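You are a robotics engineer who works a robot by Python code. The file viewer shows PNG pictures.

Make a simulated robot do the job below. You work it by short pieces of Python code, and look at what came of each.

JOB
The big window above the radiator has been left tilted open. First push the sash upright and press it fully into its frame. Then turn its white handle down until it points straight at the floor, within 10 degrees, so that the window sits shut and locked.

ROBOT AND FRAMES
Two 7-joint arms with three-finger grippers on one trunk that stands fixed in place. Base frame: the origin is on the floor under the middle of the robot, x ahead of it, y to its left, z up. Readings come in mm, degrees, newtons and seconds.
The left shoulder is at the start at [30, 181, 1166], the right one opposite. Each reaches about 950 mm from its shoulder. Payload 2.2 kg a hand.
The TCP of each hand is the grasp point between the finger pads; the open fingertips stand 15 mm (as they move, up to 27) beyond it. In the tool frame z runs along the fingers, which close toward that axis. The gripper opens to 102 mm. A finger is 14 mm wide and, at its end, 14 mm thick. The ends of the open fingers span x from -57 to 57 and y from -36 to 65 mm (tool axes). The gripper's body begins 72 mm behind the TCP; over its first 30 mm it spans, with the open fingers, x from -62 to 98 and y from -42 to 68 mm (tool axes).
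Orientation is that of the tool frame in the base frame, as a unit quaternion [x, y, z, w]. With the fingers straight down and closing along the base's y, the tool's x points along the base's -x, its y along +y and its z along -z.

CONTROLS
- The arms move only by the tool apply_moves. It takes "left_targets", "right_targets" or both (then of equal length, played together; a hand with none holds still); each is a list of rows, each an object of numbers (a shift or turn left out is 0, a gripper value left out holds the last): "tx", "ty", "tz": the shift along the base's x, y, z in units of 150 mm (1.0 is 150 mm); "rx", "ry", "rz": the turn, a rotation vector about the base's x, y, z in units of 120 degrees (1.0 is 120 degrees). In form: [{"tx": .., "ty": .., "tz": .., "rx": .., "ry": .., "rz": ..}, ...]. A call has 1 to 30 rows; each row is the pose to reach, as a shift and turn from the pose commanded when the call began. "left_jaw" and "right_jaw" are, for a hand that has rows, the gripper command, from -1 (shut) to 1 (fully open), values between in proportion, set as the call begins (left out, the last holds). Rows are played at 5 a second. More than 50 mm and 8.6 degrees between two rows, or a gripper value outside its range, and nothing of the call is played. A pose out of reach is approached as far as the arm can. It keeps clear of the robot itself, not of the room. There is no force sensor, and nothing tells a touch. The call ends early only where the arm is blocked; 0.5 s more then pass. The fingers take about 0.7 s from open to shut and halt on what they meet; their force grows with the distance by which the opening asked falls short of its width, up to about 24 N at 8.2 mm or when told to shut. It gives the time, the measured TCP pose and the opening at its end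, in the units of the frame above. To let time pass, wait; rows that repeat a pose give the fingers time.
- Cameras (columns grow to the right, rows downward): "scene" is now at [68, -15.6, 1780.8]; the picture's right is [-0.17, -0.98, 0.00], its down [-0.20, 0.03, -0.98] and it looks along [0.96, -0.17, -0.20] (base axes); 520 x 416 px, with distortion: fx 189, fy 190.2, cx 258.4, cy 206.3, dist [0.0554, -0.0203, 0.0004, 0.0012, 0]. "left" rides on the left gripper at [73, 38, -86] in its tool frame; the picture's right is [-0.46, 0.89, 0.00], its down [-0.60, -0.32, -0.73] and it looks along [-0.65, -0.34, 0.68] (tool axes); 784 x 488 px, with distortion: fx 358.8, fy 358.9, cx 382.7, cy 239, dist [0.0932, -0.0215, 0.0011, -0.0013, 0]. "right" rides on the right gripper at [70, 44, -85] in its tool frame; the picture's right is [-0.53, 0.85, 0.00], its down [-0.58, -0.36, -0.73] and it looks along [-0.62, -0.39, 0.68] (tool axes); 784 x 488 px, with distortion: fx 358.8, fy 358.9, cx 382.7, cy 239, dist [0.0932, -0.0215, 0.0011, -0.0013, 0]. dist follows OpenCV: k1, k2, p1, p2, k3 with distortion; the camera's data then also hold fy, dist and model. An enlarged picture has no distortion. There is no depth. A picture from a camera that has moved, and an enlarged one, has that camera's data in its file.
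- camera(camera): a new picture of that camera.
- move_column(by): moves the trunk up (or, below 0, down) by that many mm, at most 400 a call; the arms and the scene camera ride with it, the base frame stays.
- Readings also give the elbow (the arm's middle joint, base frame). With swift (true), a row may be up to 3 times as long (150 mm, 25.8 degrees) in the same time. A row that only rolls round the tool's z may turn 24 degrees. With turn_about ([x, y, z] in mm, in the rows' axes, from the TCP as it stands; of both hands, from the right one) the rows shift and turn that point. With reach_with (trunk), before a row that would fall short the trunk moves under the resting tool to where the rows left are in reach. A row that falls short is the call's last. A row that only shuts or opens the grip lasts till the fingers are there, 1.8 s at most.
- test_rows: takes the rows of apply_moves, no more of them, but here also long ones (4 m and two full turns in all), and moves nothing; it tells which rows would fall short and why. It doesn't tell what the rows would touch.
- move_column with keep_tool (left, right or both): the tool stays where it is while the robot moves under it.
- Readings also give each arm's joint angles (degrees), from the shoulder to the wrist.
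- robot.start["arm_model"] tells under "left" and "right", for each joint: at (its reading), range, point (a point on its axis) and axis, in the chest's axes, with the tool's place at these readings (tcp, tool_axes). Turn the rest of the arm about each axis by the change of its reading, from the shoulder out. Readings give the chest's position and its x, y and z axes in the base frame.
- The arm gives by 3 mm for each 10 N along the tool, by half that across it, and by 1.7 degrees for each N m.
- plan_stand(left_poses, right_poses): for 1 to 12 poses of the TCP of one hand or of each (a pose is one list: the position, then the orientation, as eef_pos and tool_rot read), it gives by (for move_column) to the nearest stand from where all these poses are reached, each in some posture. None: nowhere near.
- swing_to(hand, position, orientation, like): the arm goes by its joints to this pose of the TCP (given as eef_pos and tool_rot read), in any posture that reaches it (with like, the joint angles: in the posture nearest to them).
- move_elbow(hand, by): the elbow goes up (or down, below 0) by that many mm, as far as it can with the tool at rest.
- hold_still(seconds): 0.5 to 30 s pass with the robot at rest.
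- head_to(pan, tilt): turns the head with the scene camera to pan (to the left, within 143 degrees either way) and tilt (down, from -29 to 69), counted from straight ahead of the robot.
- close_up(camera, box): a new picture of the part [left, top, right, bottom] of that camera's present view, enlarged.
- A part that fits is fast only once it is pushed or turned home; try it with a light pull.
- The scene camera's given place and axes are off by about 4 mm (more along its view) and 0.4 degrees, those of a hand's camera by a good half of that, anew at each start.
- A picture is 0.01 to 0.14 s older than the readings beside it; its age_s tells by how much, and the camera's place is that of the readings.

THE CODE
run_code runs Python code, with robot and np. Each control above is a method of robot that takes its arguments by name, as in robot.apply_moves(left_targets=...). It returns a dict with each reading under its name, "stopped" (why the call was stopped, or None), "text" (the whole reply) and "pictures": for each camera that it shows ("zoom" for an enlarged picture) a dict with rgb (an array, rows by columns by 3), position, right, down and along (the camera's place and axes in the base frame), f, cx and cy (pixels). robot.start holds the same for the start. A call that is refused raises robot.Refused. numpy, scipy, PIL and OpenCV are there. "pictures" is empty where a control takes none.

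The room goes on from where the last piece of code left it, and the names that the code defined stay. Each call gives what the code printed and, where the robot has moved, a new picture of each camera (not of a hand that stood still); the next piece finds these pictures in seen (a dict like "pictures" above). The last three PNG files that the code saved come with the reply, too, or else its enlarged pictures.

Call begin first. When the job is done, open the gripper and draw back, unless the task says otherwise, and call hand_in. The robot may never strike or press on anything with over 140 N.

Request:
begin()

```text
The code runs in /workdir/runs/start0.
t: 0.0
left_eef_pos: [430.8, 182.2, 1419.8]
left_tool_rot: [0.0, 1.0, -0.001, 0.0]
left_opening: 100.0
left_joint angles: [-22.8, 12.1, -7.0, 76.2, -19.2, 105.8, 18.7]
left_elbow: [120.7, 271.8, 1522.7]
right_eef_pos: [537.9, -52.8, 1246.2]
right_tool_rot: [0.0, 1.0, 0.0, 0.0]
right_opening: 99.5
right_joint angles: [-24.4, 22.4, 12.5, 70.7, -18.4, 83.2, 28.0]
right_elbow: [222.6, -207.0, 1483.3]
trunk travel left (down, up): [-250.0, 290.0]
chest position: [2.3, 0.2, 1165.3]
chest axes: [[1.0, 0.0, -0.0028], [0.0, 1.0, -0.0004], [0.0028, 0.0004, 1.0]]
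head pan, tilt: [-10.0, 11.4]
at 0 s; pictures: scene, right, left
```

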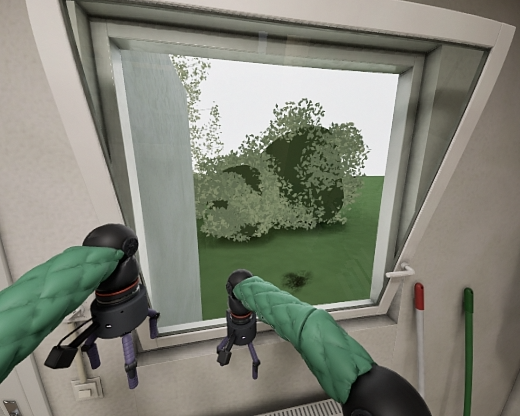

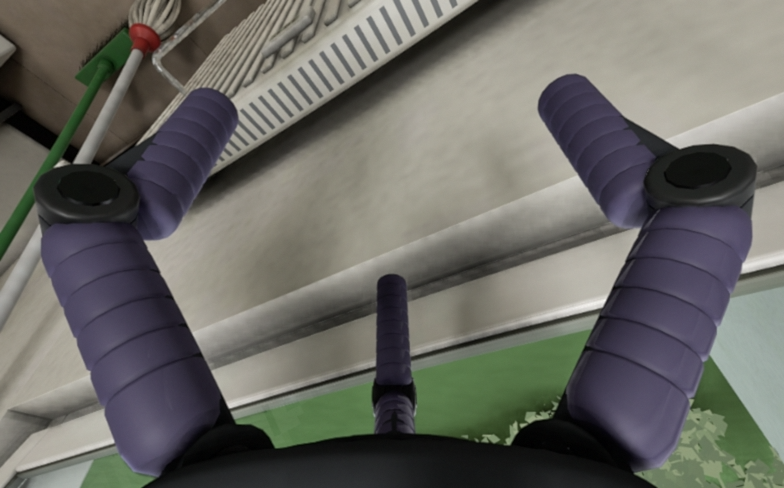

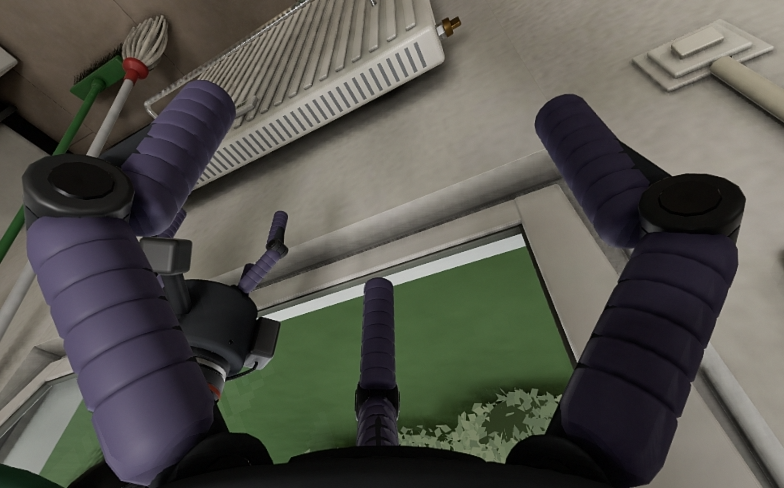

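```python
print(robot.start.keys())
print(robot.start['arm_model'])
print({k:v for k,v in robot.start['pictures']['scene'].items() if k!='rgb'})
r=robot.close_up(camera='scene',box=[360,230,450,320])
print(r['text'])
print({k:v for k,v in r['pictures']['zoom'].items() if k!='rgb'}, r['pictures']['zoom']['rgb'].shape)
z1=r['pictures']['zoom']
r=robot.close_up(camera='scene',box=[260,0,520,208])
r=robot.close_up(camera='scene',box=[0,0,260,208])
```

```text
dict_keys(['stopped', 'text', 't', 'left_eef_pos', 'left_tool_rot', 'left_opening', 'left_joint angles', 'left_elbow', 'right_eef_pos', 'right_tool_rot', 'right_opening', 'right_joint angles', 'right_elbow', 'trunk travel left (down, up)', 'chest position', 'chest axes', 'head pan, tilt', 'pictures', 'arm_model'])
{'left': {'at': [-22.79, 12.13, -7.05, 76.23, -19.22, 105.76, 18.66], 'range': [[-129.0, 129.0], [-84.0, 118.0], [-26.0, 95.0], [2.0, 147.0], [-164.0, 164.0], [-115.0, 115.0], [-172.0, 172.0]], 'point': [[27.2, 123.4, -155.9], [26.8, 180.7, 1.5], [62.5, 229.1, 178.8], [112.2, 272.0, 358.2], [207.5, 252.9, 423.2], [421.5, 180.6, 488.0], [421.9, 180.6, 418.0]], 'axis': [[-0.0026, 0.3425, 0.9395], [0.3882, 0.8662, -0.3147], [0.3882, 0.8662, -0.3147], [0.3882, 0.8662, -0.3147], [-0.9106, 0.3079, -0.2757], [0.3198, 0.9475, 0.0019], [-0.0046, -0.0004, 1.0]], 'slides': [False, False, False, False, False, False, False], 'tcp': [422.6, 180.7, 259.5], 'tool_axes': [[-1.0, -0.0001, -0.0046], [-0.0001, 1.0, 0.0004], [0.0046, 0.0004, -1.0]]}, 'right': {'at': [-24.38, 22.37, 12.54, 70.74, -18.36, 83.18, 27.97], 'range': [[-129.0, 129.0], [-84.0, 118.0], [-26.0, 95.0], [2.0, 147.0], [-164.0, 164.0], [-115.0, 115.0], [-172.0, 172.0]], 'point': [[27.2, -124.2, -156.0], [26.8, -181.7, 1.3], [91.2, -213.6, 174.2], [216.8, -205.2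, 317.9], [323.0, -162.3, 341.1], [529.2, -52.8, 314.2], [529.5, -52.7, 244.2]], 'axis': [[0.0026, 0.3433, -0.9392], [-0.4136, 0.8555, 0.3116], [-0.4136, 0.8555, 0.3116], [-0.4136, 0.8555, 0.3116], [0.8774, 0.4659, -0.1145], [-0.4691, 0.8831, -0.0014], [0.0044, 0.0008, -1.0]], 'slides': [False, False, False, False, False, False, False], 'tcp': [530.2, -52.6, 85.7], 'tool_axes': [[-1.0, -0.0002, -0.0044], [-0.0002, 1.0, 0.0008], [0.0044, 0.0008, -1.0]]}}
{'position': array([  68. ,  -15.6, 1780.8]), 'right': array([-1.733e-01, -9.849e-01,  9.000e-04]), 'down': array([-0.1977,  0.0339, -0.9797]), 'along': array([ 0.9648, -0.17  , -0.2006]), 'f': 189.0, 'cx': 258.4, 'cy': 206.3, 'fy': 190.2, 'dist': array([ 0.0554, -0.0203,  0.0004,  0.0012,  0.    ]), 'model': 'radial', 'age_s': 0.024}
4.78 times; it has an f, cx and cy of its own
{'position': array([  68. ,  -15.6, 1780.8]), 'right': array([-1.733e-01, -9.849e-01,  9.000e-04]), 'down': array([-0.1977,  0.0339, -0.9797]), 'along': array([ 0.9648, -0.17  , -0.2006]), 'f': 903.4, 'cx': -417.2, 'cy': -108.3, 'age_s': 0.024} (417, 520, 3)
at 0 s; pictures: 002_zoom.png, 003_zoom.png, 004_zoom.png
```

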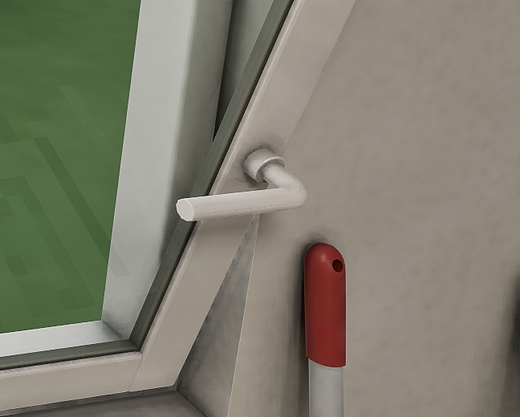

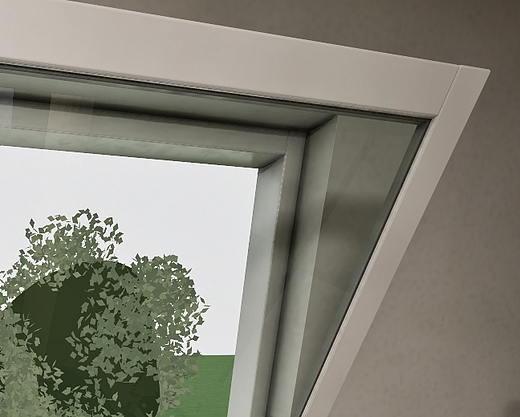

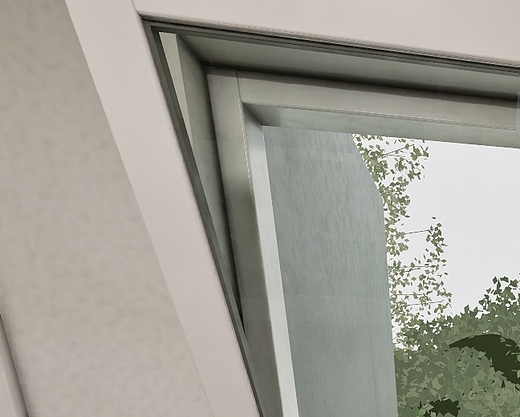

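```python
import cv2, os
from PIL import Image
from scipy.spatial.transform import Rotation as R
np.set_printoptions(precision=3,suppress=True)
def K(p): return np.array([[p['f'],0,p['cx']],[0,p.get('fy',p['f']),p['cy']],[0,0,1.]])
def Rc(p): return np.array([p['right'],p['down'],p['along']]).T
def ray(p,u,v):
    d=p.get('dist',None)
    if d is None: d=np.zeros(5)
    n=cv2.undistortPointsIter(np.array([[[u,v]]],float),K(p),np.array(d,float),None,None,(3,100,1e-9))[0,0]
    w=Rc(p)@np.array([n[0],n[1],1.]); return np.array(p['position'],float), w/np.linalg.norm(w)
def proj(p,X):
    X=np.atleast_2d(np.array(X,float)); Xc=(X-np.array(p['position']))@Rc(p)
    d=p.get('dist',None)
    if d is None: d=np.zeros(5)
    return cv2.projectPoints(Xc,np.zeros(3),np.zeros(3),K(p),np.array(d,float))[0][:,0]
def tri(*obs):
    A=np.zeros((3,3));b=np.zeros(3);rs=[]
    for p,u,v in obs:
        o,w=ray(p,u,v);M=np.eye(3)-np.outer(w,w);A+=M;b+=M@o;rs.append((o,M))
    X=np.linalg.solve(A,b)
    return X,[round(float(np.linalg.norm(M@(X-o))),1) for o,M in rs]
def onplane(p,u,v,n,d):
    o,w=ray(p,u,v);n=np.array(n,float);t=(d-n@o)/(n@w);return o+t*w
def save(p,name,s=1,box=None):
    im=Image.fromarray(p['rgb'] if isinstance(p,dict) else p)
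    if box: im=im.crop(box)
    if s!=1: im=im.resize((int(im.width*s),int(im.height*s)),Image.BICUBIC)
    im.save(name)
S0=robot.start['pictures']
r=robot.head_to(pan=-30,tilt=25);print(r['text'])
P1=robot.camera(camera='scene')['pictures']['scene']
save(P1,'a.png',2)
r=robot.head_to(pan=0,tilt=50);
P2=robot.camera(camera='scene')['pictures']['scene']
save(P2,'b.png',2)
r=robot.head_to(pan=0,tilt=-15);
P3=robot.camera(camera='scene')['pictures']['scene']
save(P3,'c.png',2)
for p in (P1,P2,P3): print(p['position'])
```

```text
t: 1.2
left_eef_pos: [430.3, 182.2, 1419.9]
left_tool_rot: [0.0, 1.0, -0.002, 0.0]
left_opening: 100.0
left_joint angles: [-22.8, 12.1, -7.0, 76.2, -19.2, 105.8, 18.7]
left_elbow: [116.7, 273.5, 1522.3]
right_eef_pos: [538.0, -53.1, 1246.2]
right_tool_rot: [0.0, 1.0, 0.0, 0.0]
right_opening: 99.5
right_joint angles: [-24.3, 22.5, 12.5, 70.6, -18.4, 83.3, 27.9]
right_elbow: [221.0, -201.8, 1482.7]
trunk travel left (down, up): [-250.0, 290.0]
chest position: [2.2, 0.2, 1165.3]
chest axes: [[1.0, 0.0, -0.0028], [0.0, 1.0, -0.0004], [0.0028, 0.0004, 1.0]]
head pan, tilt: [-29.9, 25.0]
[  55.7  -45.7 1758.4]
[  52.7    0.8 1720.6]
[  56.8    0.8 1822. ]
at 4 s; pictures: scene, a.png, b.png, c.png
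```

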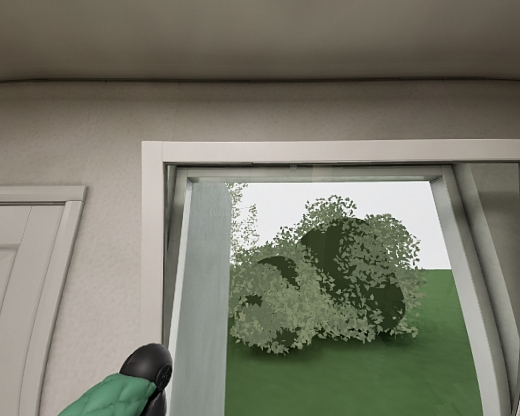

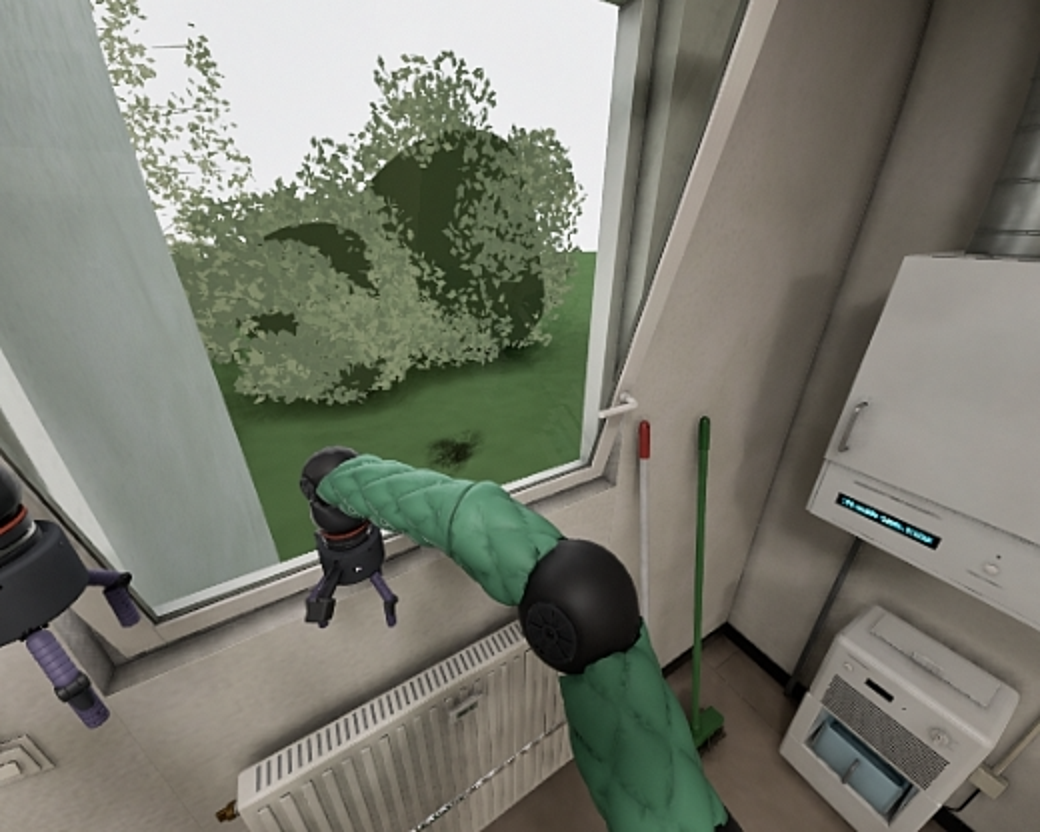

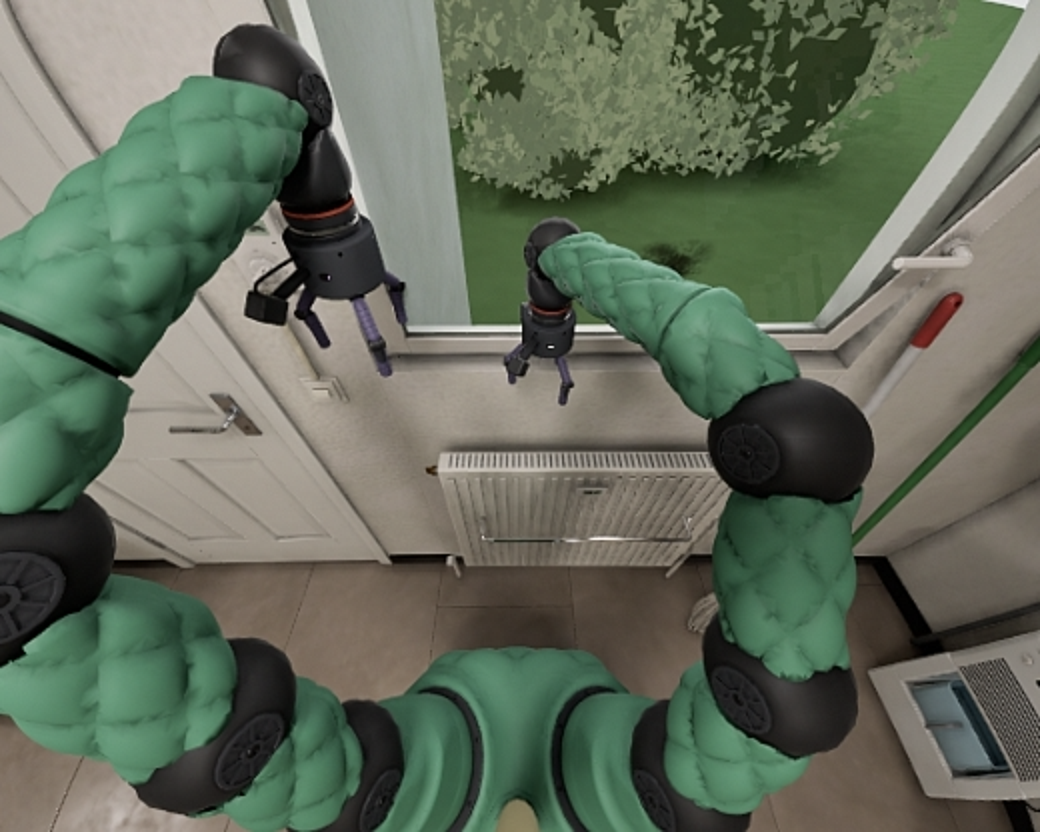

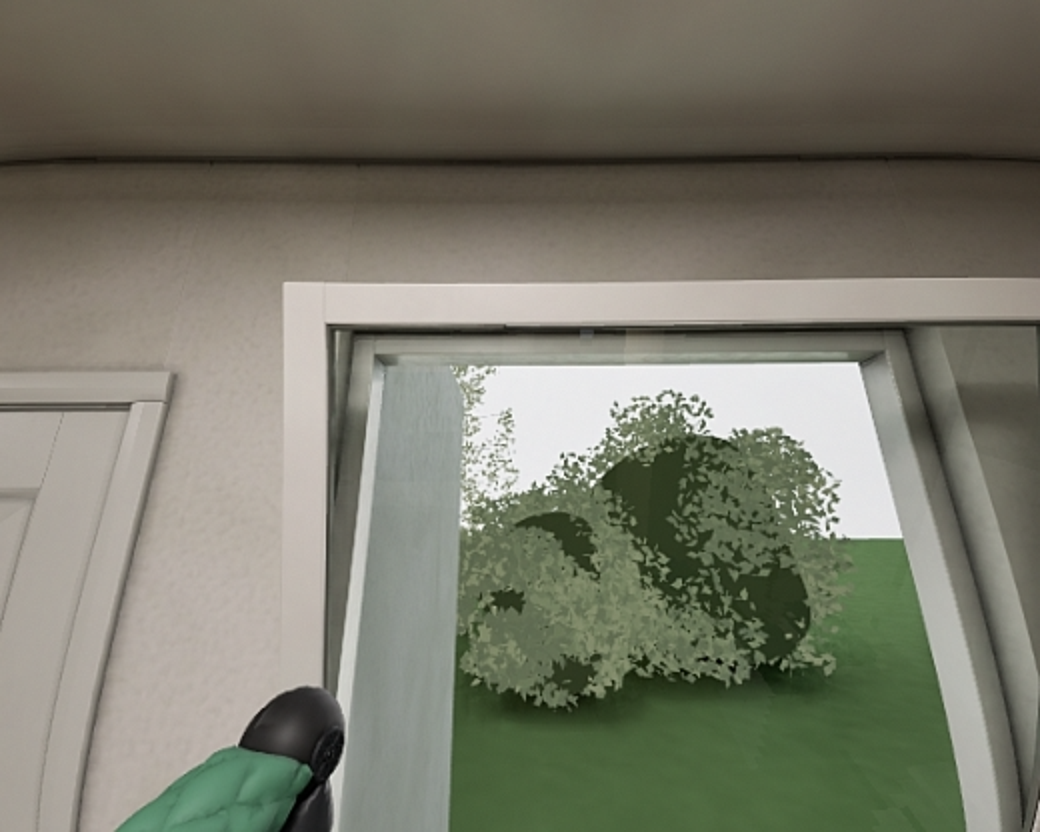

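```python
def h(p,u,v,s=2): return (p,(u+.5)/s-.5,(v+.5)/s-.5)
print('glass BL',tri((S0['left'],522,230),h(P1,157,623),h(P2,405,336)))
print('recess BL',tri((S0['left'],548,150),h(P1,107,693)))
print('rad TL front', tri((S0['left'],444,60),h(P1,239,806),h(P2,439,472)))
print('handle tip', tri((z1,185,209),h(P1,601,414),h(P2,896,264)))
print('sash TL', ray(*h(P3,284,283)))
save(S0['left'],'a.png',3,(430,100,650,300))
save(P1,'b.png',6,(20,260,160,380))
```

```text
glass BL (array([ 667.171,  224.834, 1230.922]), [4.5, 3.6, 3.7])
recess BL (array([ 601.014,  269.571, 1204.554]), [3.2, 3.2])
rad TL front (array([612.324, 211.273, 821.555]), [28.5, 14.1, 14.8])
handle tip (array([ 583.962, -551.151, 1422.043]), [2.4, 1.3, 1.6])
sash TL (array([  56.8,    0.8, 1822. ]), array([0.725, 0.498, 0.476]))
at 4 s; pictures: a.png, b.png
```

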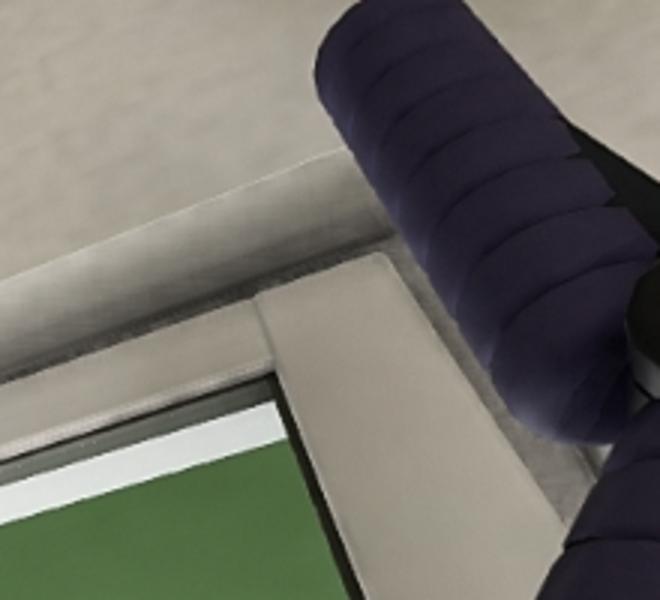

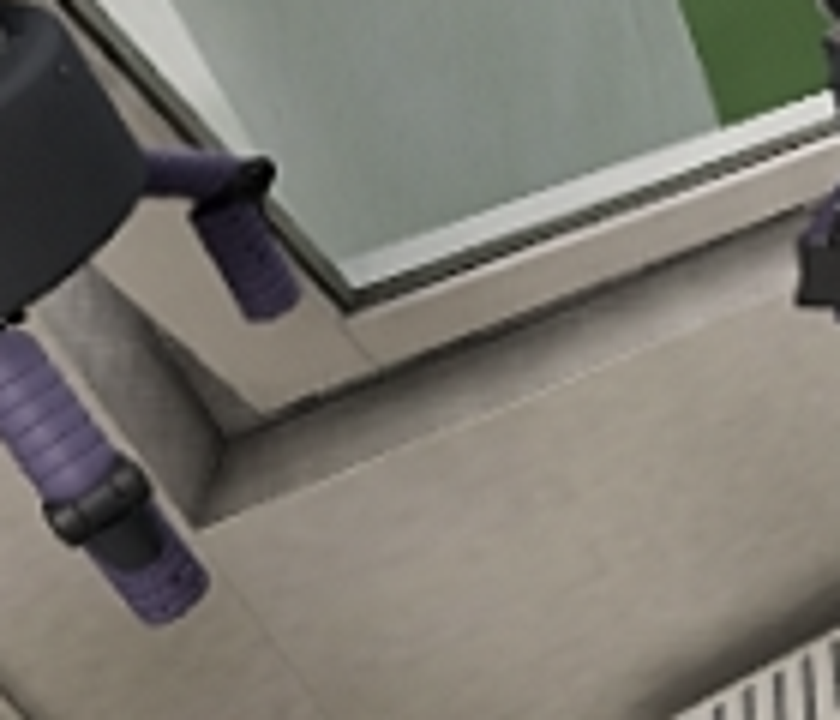

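```python
state={}
def upd(r):
    for k,v in r.items():
        if k not in('pictures','text'): state[k]=v
    return r
upd(robot.start)
def show(r,hands=('left','right')):
    print('t',r['t'],'stopped',r['stopped'])
    for hd in hands:
        print(hd,r[hd+'_eef_pos'],r[hd+'_tool_rot'],'open',r[hd+'_opening'],'q',r[hd+'_joint angles'],'elb',r[hd+'_elbow'])
    print('chest',r['chest position'])
def lin(d,n=None,step=25):
    d=np.array(d,float); n=n or max(1,int(np.ceil(np.linalg.norm(d)/step)))
    return [dict(tx=d[0]*i/n/150,ty=d[1]*i/n/150,tz=d[2]*i/n/150) for i in range(1,n+1)]
r=upd(robot.apply_moves(left_targets=lin([-50,0,-120],6),right_targets=lin([-130,-40,-60],6)));show(r)
robot.head_to(pan=-25,tilt=15)
A=robot.camera(camera='scene')['pictures']['scene']
save(A,'a.png',2)
```

```text
t 7.0 stopped None
left [378.9, 180.9, 1302.2] [0.0, 1.0, -0.002, 0.0] open 100.0 q [-20.0, -3.1, 1.7, 102.8, -18.8, 86.0, 22.5] elb [51.0, 302.1, 1523.8]
right [404.7, -90.9, 1187.6] [0.0, 1.0, 0.0, 0.0] open 99.5 q [-24.6, -2.1, 22.3, 100.4, -19.5, 69.2, 33.1] elb [114.3, -265.5, 1506.7]
chest [2.7, 0.2, 1165.2]
at 8 s; pictures: scene, right, left, a.png
```

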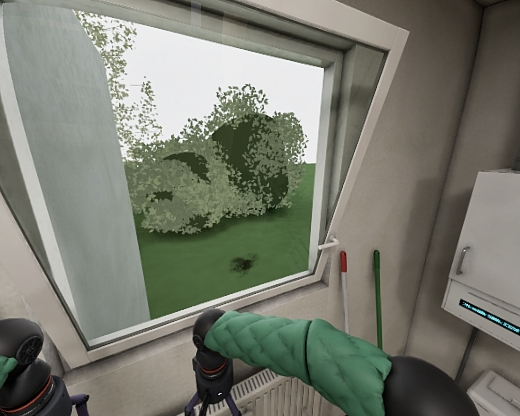

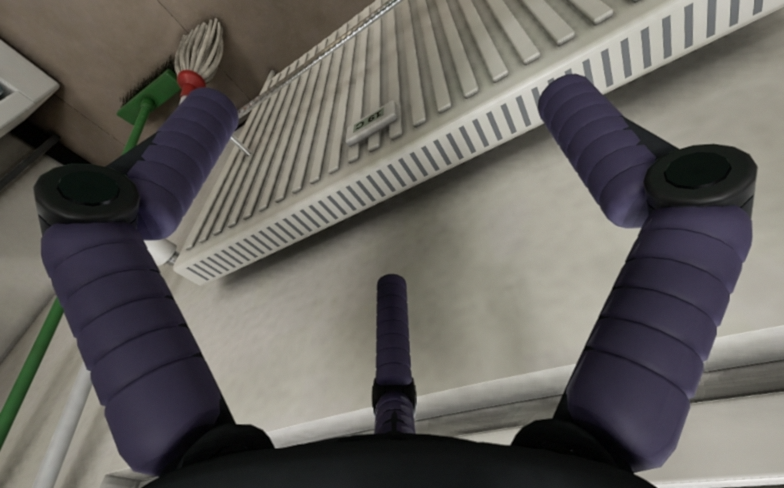

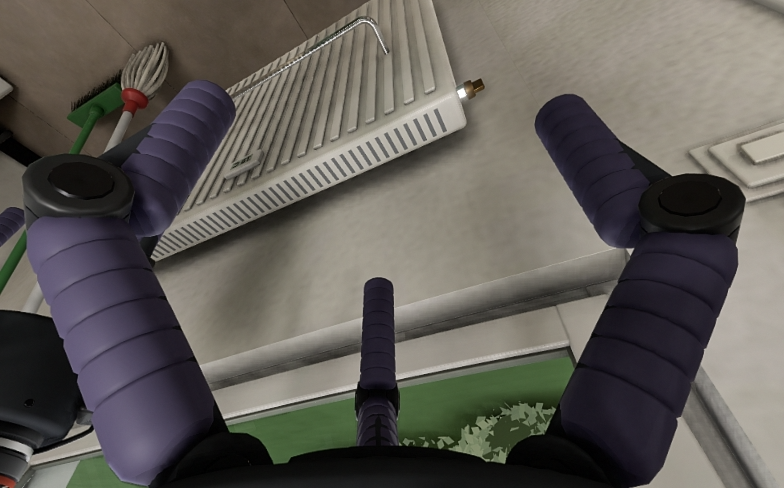

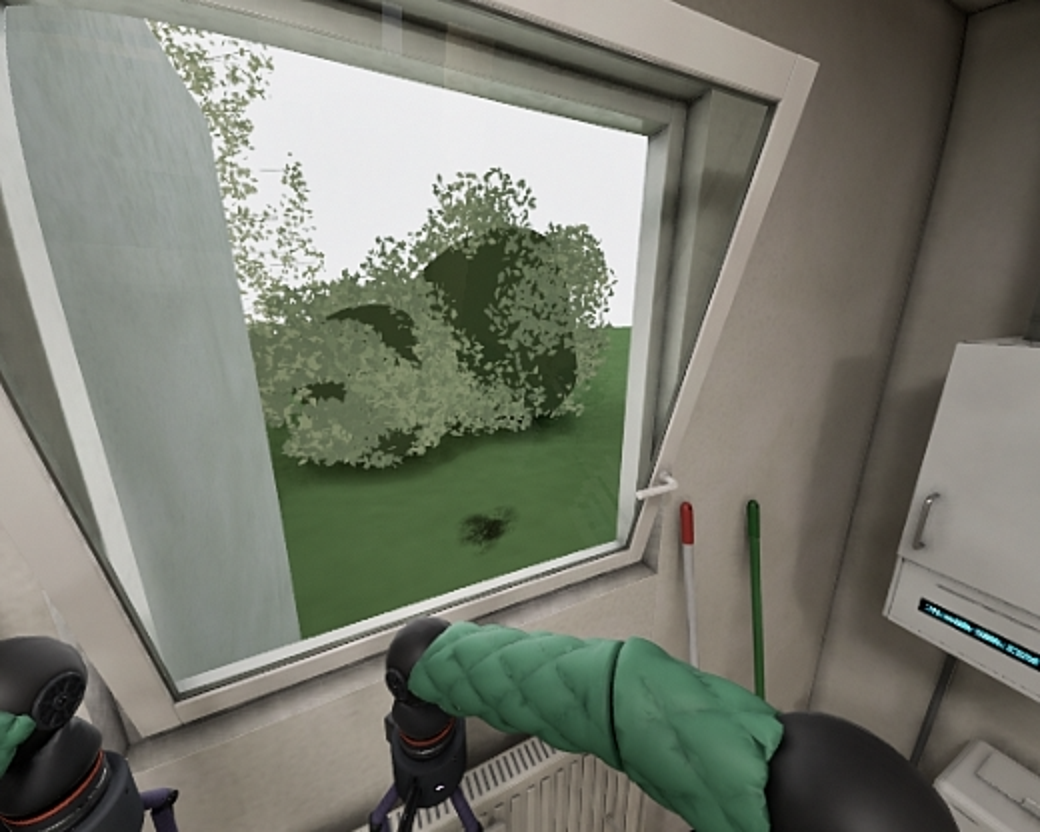

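```python
def zoom(cam,box): return robot.close_up(camera=cam,box=list(box))['pictures']['zoom']
def zoom_at(cam,p,X,w=44):
    u,v=proj(p,X)[0]; H,W=p['rgb'].shape[:2]
    hh=w*H/W
    u=min(max(u,w),W-w);v=min(max(v,hh),H-hh)
    return zoom(cam,[int(u-w),int(v-hh),int(u+w),int(v+hh)])
ZA1=zoom('scene',[285,222,375,294]); save(ZA1,'a.png',2)
ZA2=zoom('scene',[330,10,420,82]); save(ZA2,'b.png',2)
ZA3=zoom('scene',[40,320,130,392]); save(ZA3,'c.png',2)
```

```text
at 8 s; pictures: a.png, b.png, c.png
```

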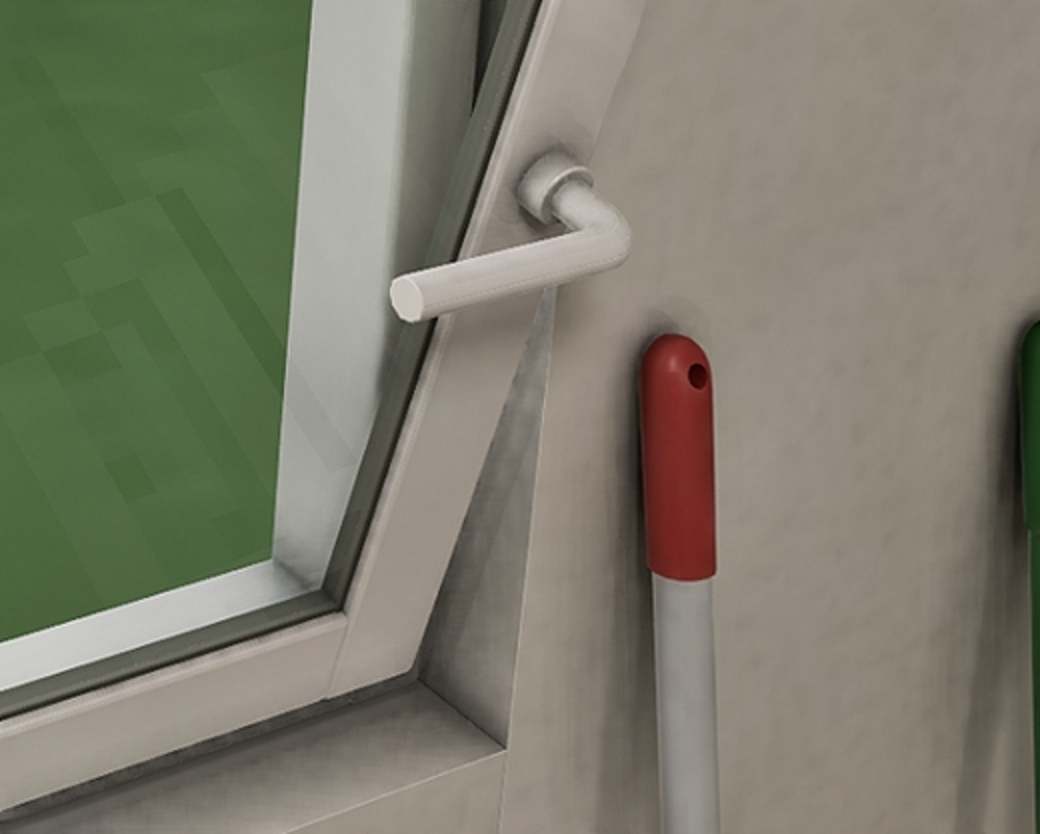

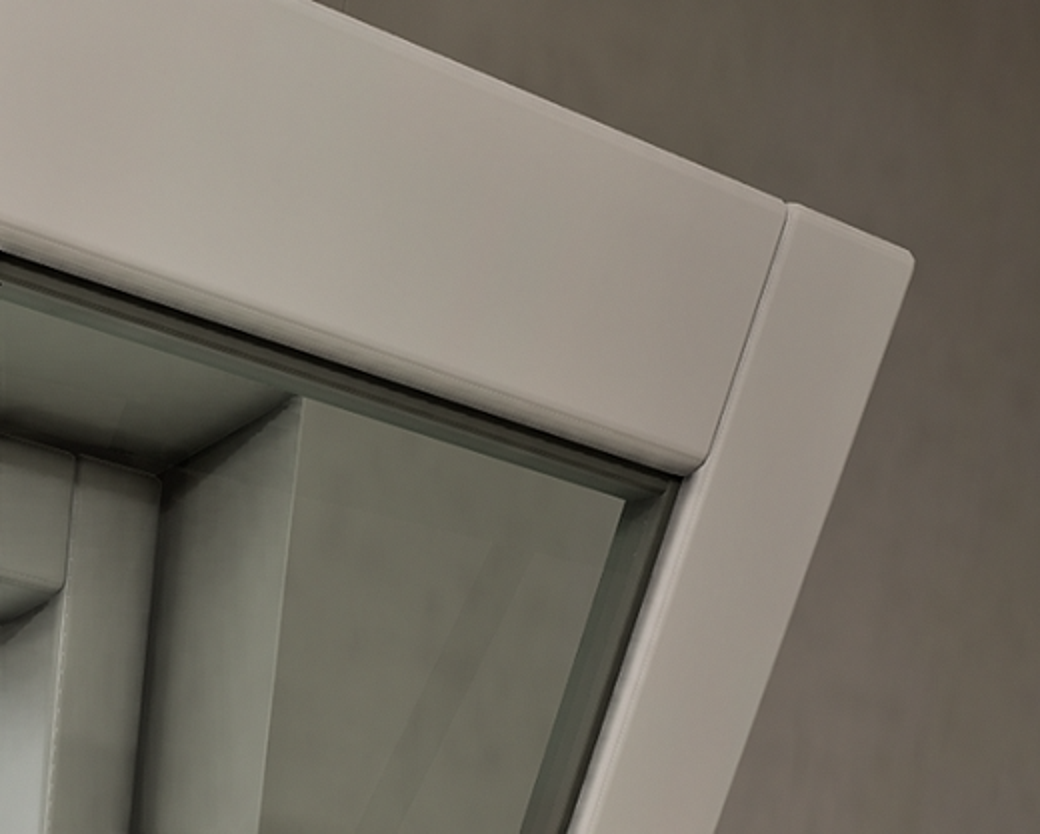

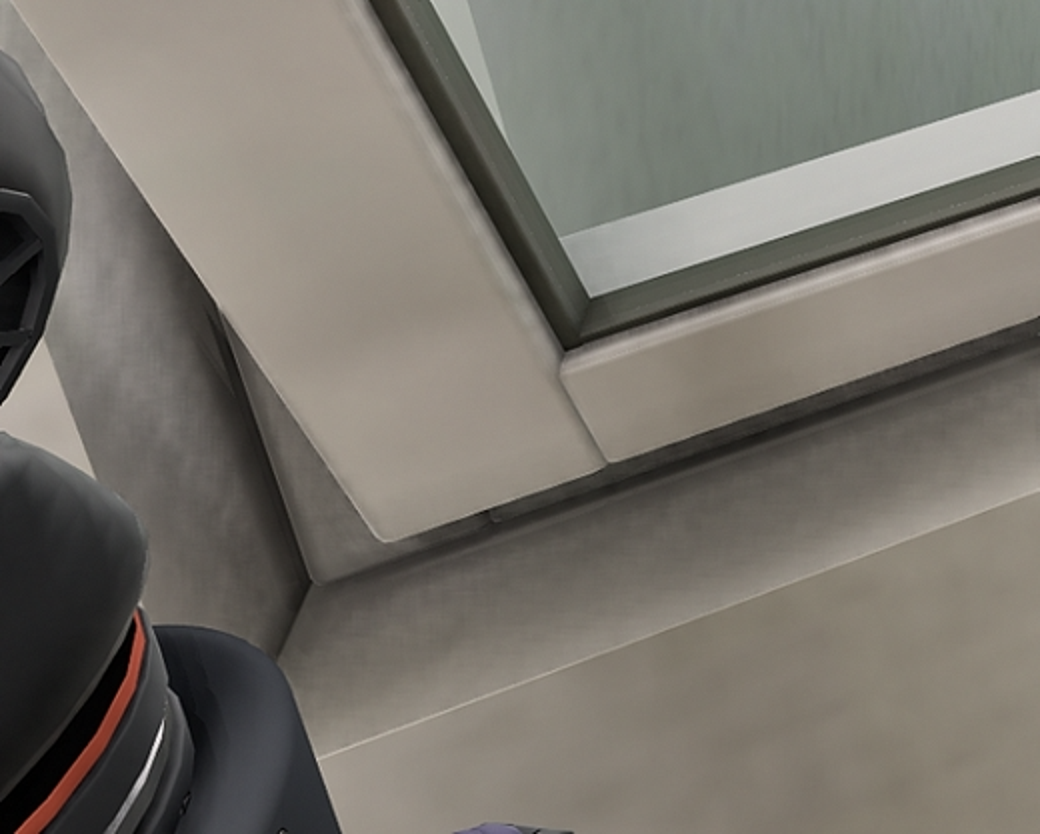

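```python
r=upd(robot.move_column(by=-230));show(r)
robot.head_to(pan=-25,tilt=0)
B=robot.camera(camera='scene')['pictures']['scene']
save(B,'a.png',2)
```

```text
t 11.6 stopped None
left [379.5, 180.2, 1072.9] [0.0, 1.0, -0.002, 0.0] open 100.0 q [-20.0, -3.3, 2.1, 102.6, -18.8, 86.0, 22.5] elb [52.3, 301.7, 1294.6]
right [403.8, -91.5, 958.3] [0.0, 1.0, 0.0, 0.0] open 99.5 q [-24.5, -2.6, 23.1, 100.1, -19.5, 69.2, 33.1] elb [114.6, -265.0, 1277.8]
chest [1.1, -0.8, 935.6]
at 13 s; pictures: scene, right, left, a.png
```

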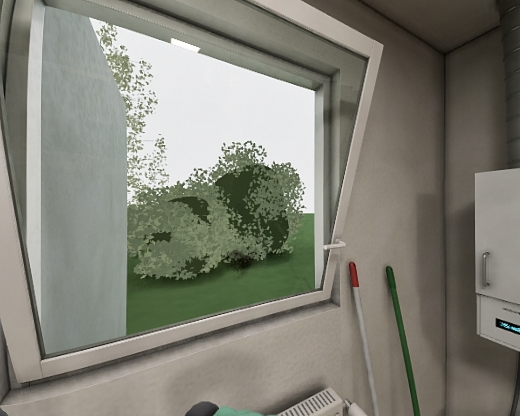

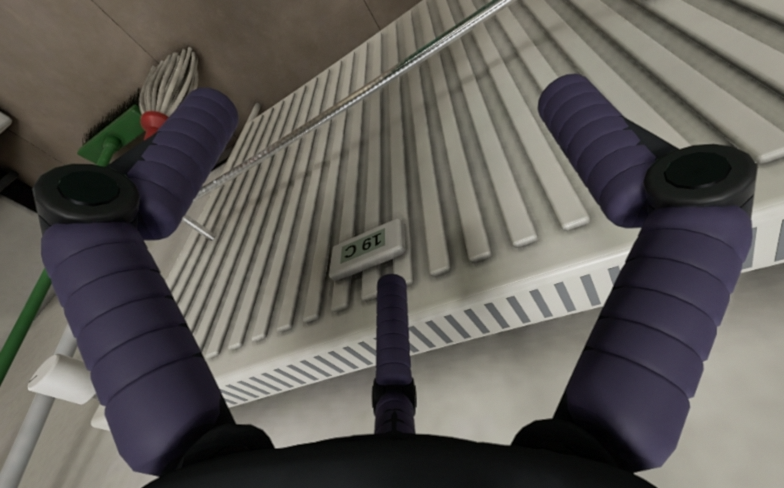

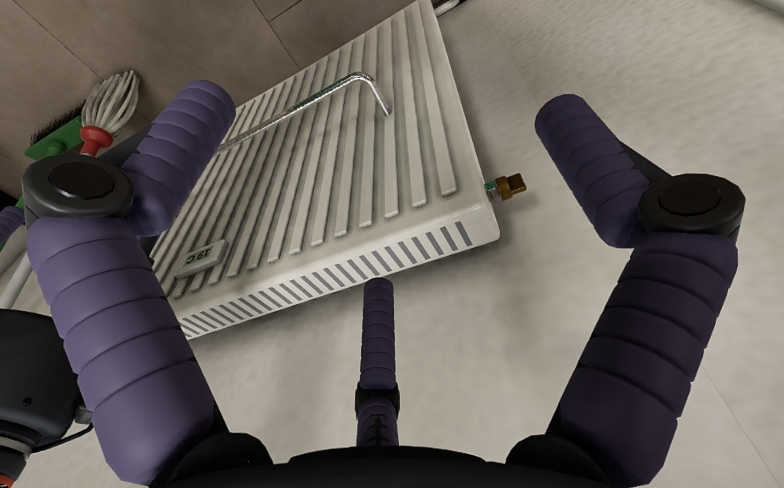

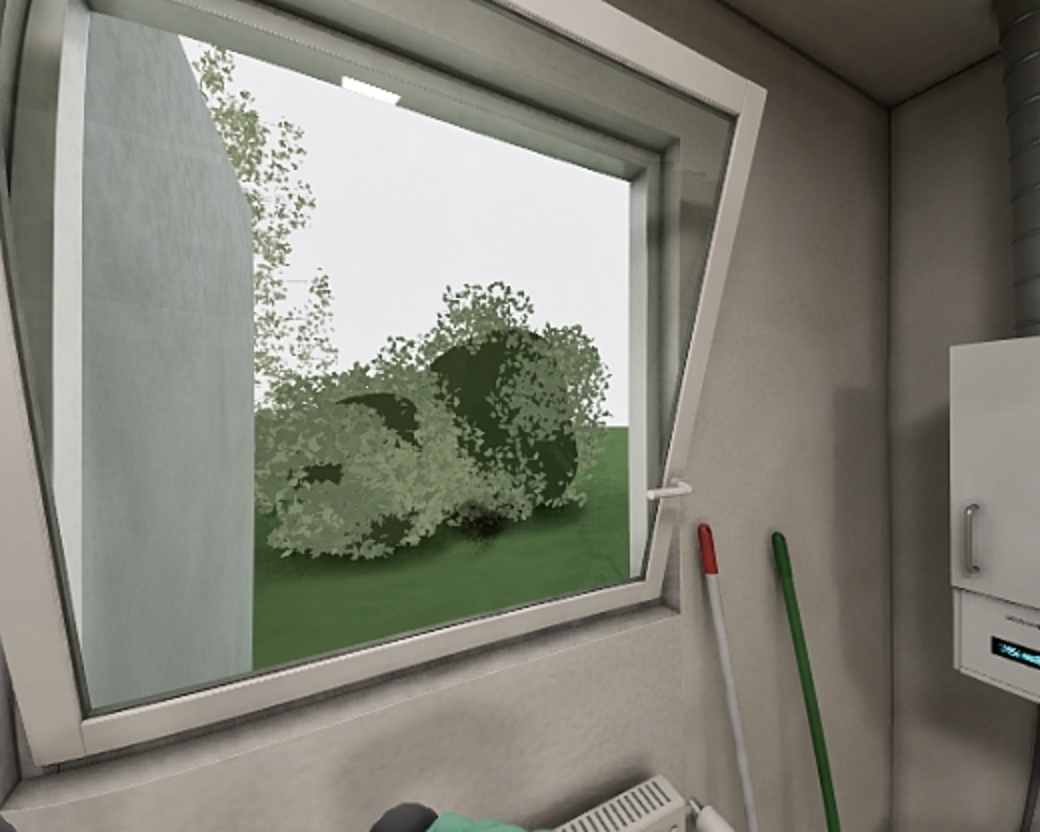

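```python
ZB1=zoom('scene',[290,235,385,311]); save(ZB1,'a.png',2)
ZB2=zoom('scene',[310,25,400,97]); save(ZB2,'b.png',2)
ZB3=zoom('scene',[0,340,90,412]); save(ZB3,'c.png',2)
```

```text
at 13 s; pictures: a.png, b.png, c.png
```

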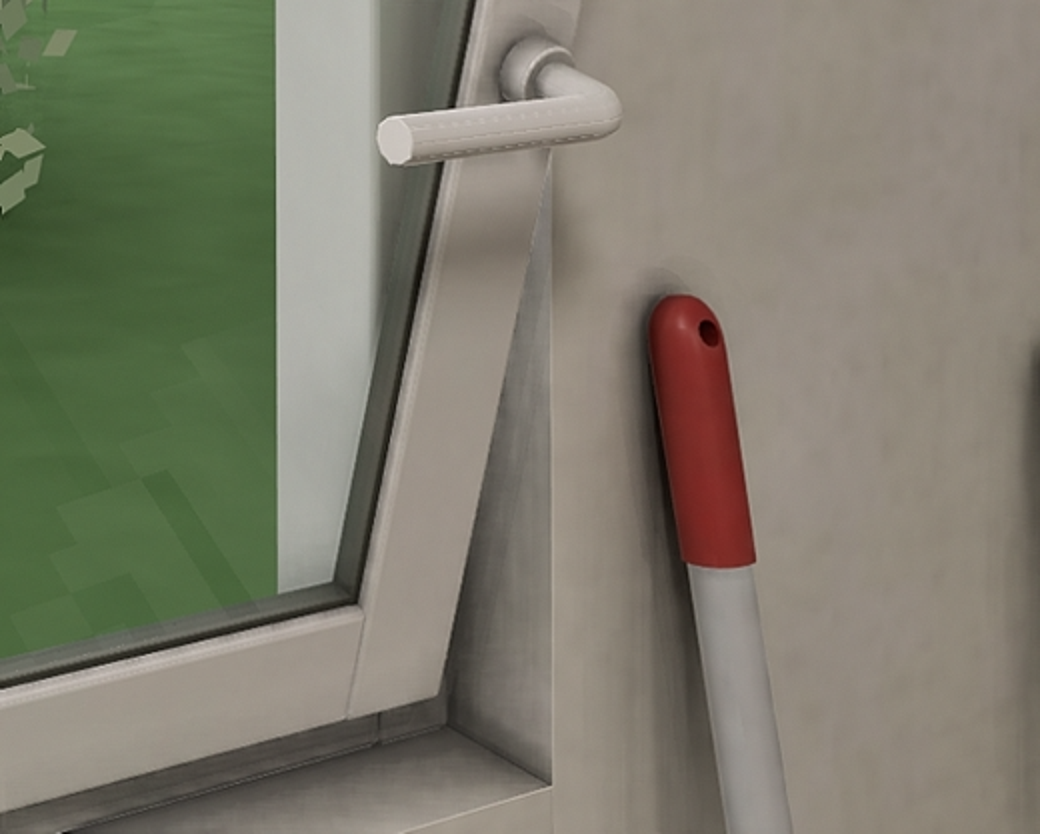

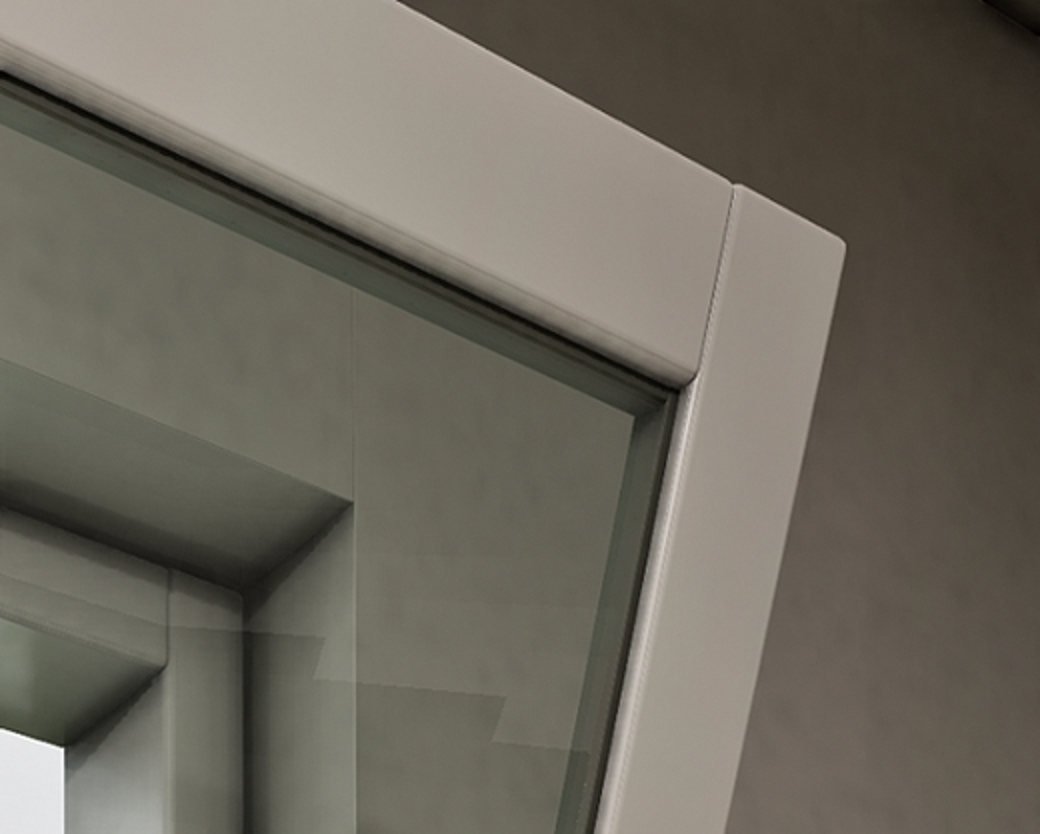

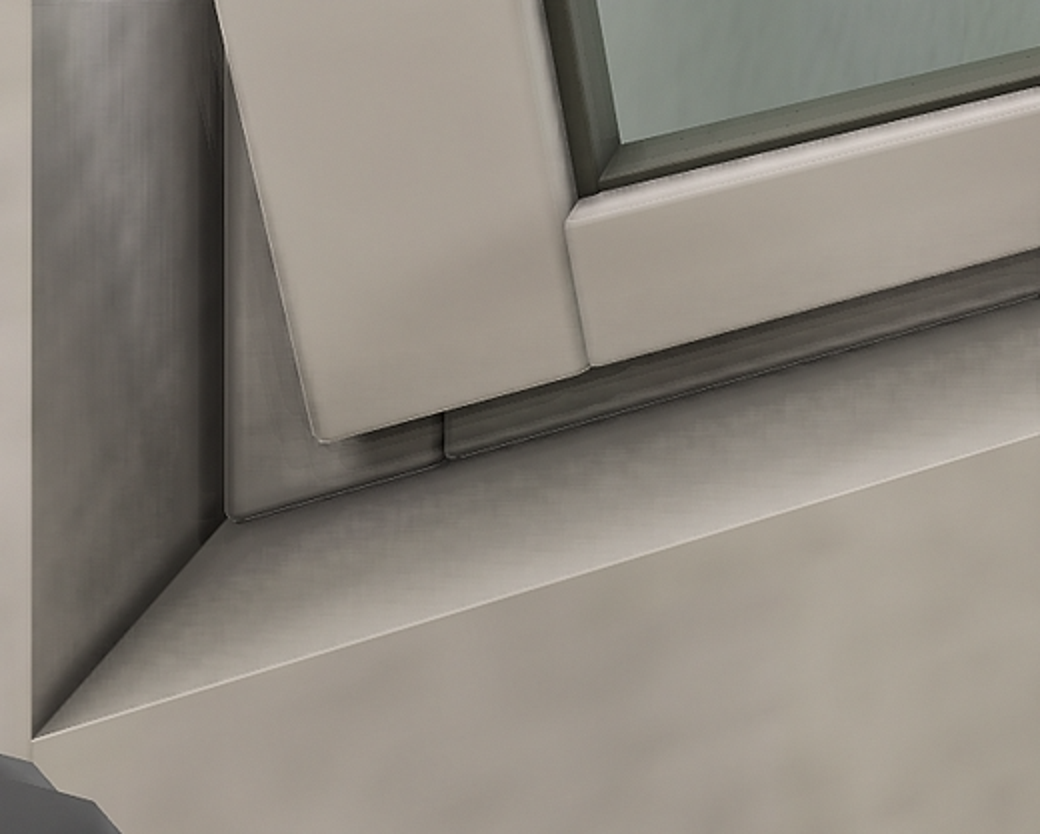

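```python
F={
'handle tip':(h(ZA1,406,299),h(ZB1,394,141)),
'rose front':(h(ZA1,570,197),h(ZB1,552,76)),
'bend':(h(ZA1,612,243),h(ZB1,603,113)),
'sash BR':(h(ZA1,414,671),h(ZB1,439,695)),
'sash BR joint':(h(ZA1,328,698),h(ZB1,347,718)),
'sash BR inner':(h(ZA1,346,620),h(ZB1,363,615)),
'recess BR front':(h(ZA1,506,749),h(ZB1,552,786)),
'recess BR back':(h(ZA1,418,680),h(ZB1,446,726)),
'mop hole':(h(ZA1,697,376),h(ZB1,709,333)),
'sash TR':(h(ZA2,915,257),h(ZB2,847,242)),
'sash TR joint':(h(ZA2,787,204),h(ZB2,735,184)),
'recess TR front':(h(ZA2,300,397),h(ZB2,354,502)),
'frame TR':(h(ZA2,160,476),h(ZB2,243,596)),
'frame TR joint':(h(ZA2,76,455),h(ZB2,169,568)),
'sash BL':(h(ZA3,382,543),h(ZB3,319,444)),
'sash BL joint':(h(ZA3,607,464),h(ZB3,590,368)),
'frame BL':(h(ZA3,315,584),h(ZB3,229,522)),
}
G={}
for k,o in F.items():
    G[k],e=tri(*o);print(k,G[k].round(1),e)
```

```text
handle tip [ 577.9 -546.7 1423.7] [0.2, 0.2]
rose front [ 599.2 -641.1 1434. ] [0.3, 0.3]
bend [ 578.6 -641.7 1424.7] [0.1, 0.1]
sash BR [ 678.4 -668.7 1175.5] [0.5, 0.5]
sash BR joint [ 680.5 -623.7 1174.8] [0.6, 0.6]
sash BR inner [ 671.5 -622.3 1218.3] [0.1, 0.1]
recess BR front [ 650.  -697.3 1147. ] [0.1, 0.1]
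recess BR back [ 701.2 -695.1 1147.8] [0.2, 0.2]
mop hole [ 628.1 -756.5 1320.5] [0.1, 0.1]
sash TR [ 459.5 -670.6 2088. ] [0.1, 0.1]
sash TR joint [ 460.9 -624.7 2089. ] [0.0, 0.0]
recess TR front [ 652.2 -692.4 2143.8] [0.3, 0.3]
frame TR [ 712.9 -700.1 2148.2] [0.3, 0.3]
frame TR joint [ 708.6 -658.8 2144.7] [0.0, 0.0]
sash BL [ 681.   275.5 1170.4] [0.7, 0.7]
sash BL joint [ 680.3  228.1 1171.6] [0.7, 0.7]
frame BL [ 703.   301.8 1143.1] [0.7, 0.7]
at 13 s; pictures: none, as the robot has not moved
```

```python
r=upd(robot.move_column(by=380));show(r)
AM=robot.start['arm_model']
def fk(hand,q,chest=None):
    m=AM[hand]; pts=[np.array(p,float) for p in m['point']]; ax=[np.array(a,float) for a in m['axis']]
    tcp=np.array(m['tcp'],float); T=np.array(m['tool_axes'],float).T
    for i in range(7):
        Rm=R.from_rotvec(ax[i]/np.linalg.norm(ax[i])*np.radians(q[i]-m['at'][i])).as_matrix()
        for j in range(i+1,7):
            pts[j]=pts[i]+Rm@(pts[j]-pts[i]); ax[j]=Rm@ax[j]
        tcp=pts[i]+Rm@(tcp-pts[i]); T=Rm@T
    c=np.array(state['chest position'] if chest is None else chest); C=np.array(state['chest axes']).T
    return np.array([c+C@p for p in pts]), c+C@tcp, C@T
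for hd in('left','right'):
    p,t,T=fk(hd,state[hd+'_joint angles']);print(p.round(0),t,R.from_matrix(T).as_quat())
def quat(x,z):
    z=np.array(z,float);z/=np.linalg.norm(z);x=np.array(x,float);x-=z*(x@z);x/=np.linalg.norm(x)
    return R.from_matrix(np.array([x,np.cross(z,x),z]).T).as_quat()
qL=quat([0,0,-1],[1,0,0]); qR0=quat([0,1,0],[1,0,0]); qR1=quat([0,0,-1],[1,0,0])
print(robot.plan_stand(left_poses=[[450,252,1805,*qL],[675,252,1823,*qL]],right_poses=[[540,-580,1445,*qR0],[640,-580,1445,*qR0],[640,-646,1380,*qR1],[540,-646,1380,*qR1]])['text'])
def rows_to(hand,pos,q,n=None,step=30,astep=6,p0=None,q0=None):
    p0=np.array(state[hand+'_eef_pos'] if p0 is None else p0,float);R0=R.from_quat(state[hand+'_tool_rot'] if q0 is None else q0)
    d=np.array(pos,float)-p0; rv=np.degrees((R.from_quat(q)*R0.inv()).as_rotvec())
    n=n or int(max(1,np.ceil(np.linalg.norm(d)/step),np.ceil(np.linalg.norm(rv)/astep)))
    return [dict(zip(('tx','ty','tz','rx','ry','rz'),map(float,[*(d*i/n/150),*(rv*i/n/120)]))) for i in range(1,n+1)]
print(robot.test_rows(left_targets=rows_to('left',[440,252,1805],qL))['text'])
print(robot.test_rows(right_targets=rows_to('right',[450,-580,1445],qR0))['text'])
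```

```text
t 17.7 stopped None
left [379.8, 180.8, 1450.2] [0.0, 1.0, -0.001, 0.0] open 100.0 q [-20.0, -4.5, 4.3, 101.6, -18.8, 86.0, 22.5] elb [51.4, 302.4, 1670.3]
right [406.3, -91.8, 1336.8] [0.0, 1.0, 0.0, 0.0] open 99.5 q [-24.5, -2.9, 23.9, 99.5, -19.5, 69.3, 33.0] elb [115.7, -261.3, 1654.7]
chest [2.5, 1.5, 1314.7]
[[  29.  125. 1159.]
 [  29.  182. 1316.]
 [  15.  251. 1490.]
 [  50.  303. 1670.]
 [ 159.  271. 1698.]
 [ 376.  181. 1682.]
 [ 376.  181. 1612.]] [ 375.634  181.229 1453.318] [ 0.  1. -0. -0.]
[[  29. -123. 1159.]
 [  29. -180. 1316.]
 [  21. -248. 1490.]
 [ 114. -263. 1656.]
 [ 218. -211. 1651.]
 [ 402.  -91. 1568.]
 [ 402.  -91. 1498.]] [ 402.292  -91.084 1339.151] [-0.  1. -0.  0.]
by: 100.0
every row is in reach
every row is in reach
at 18 s; pictures: scene, right, left
```

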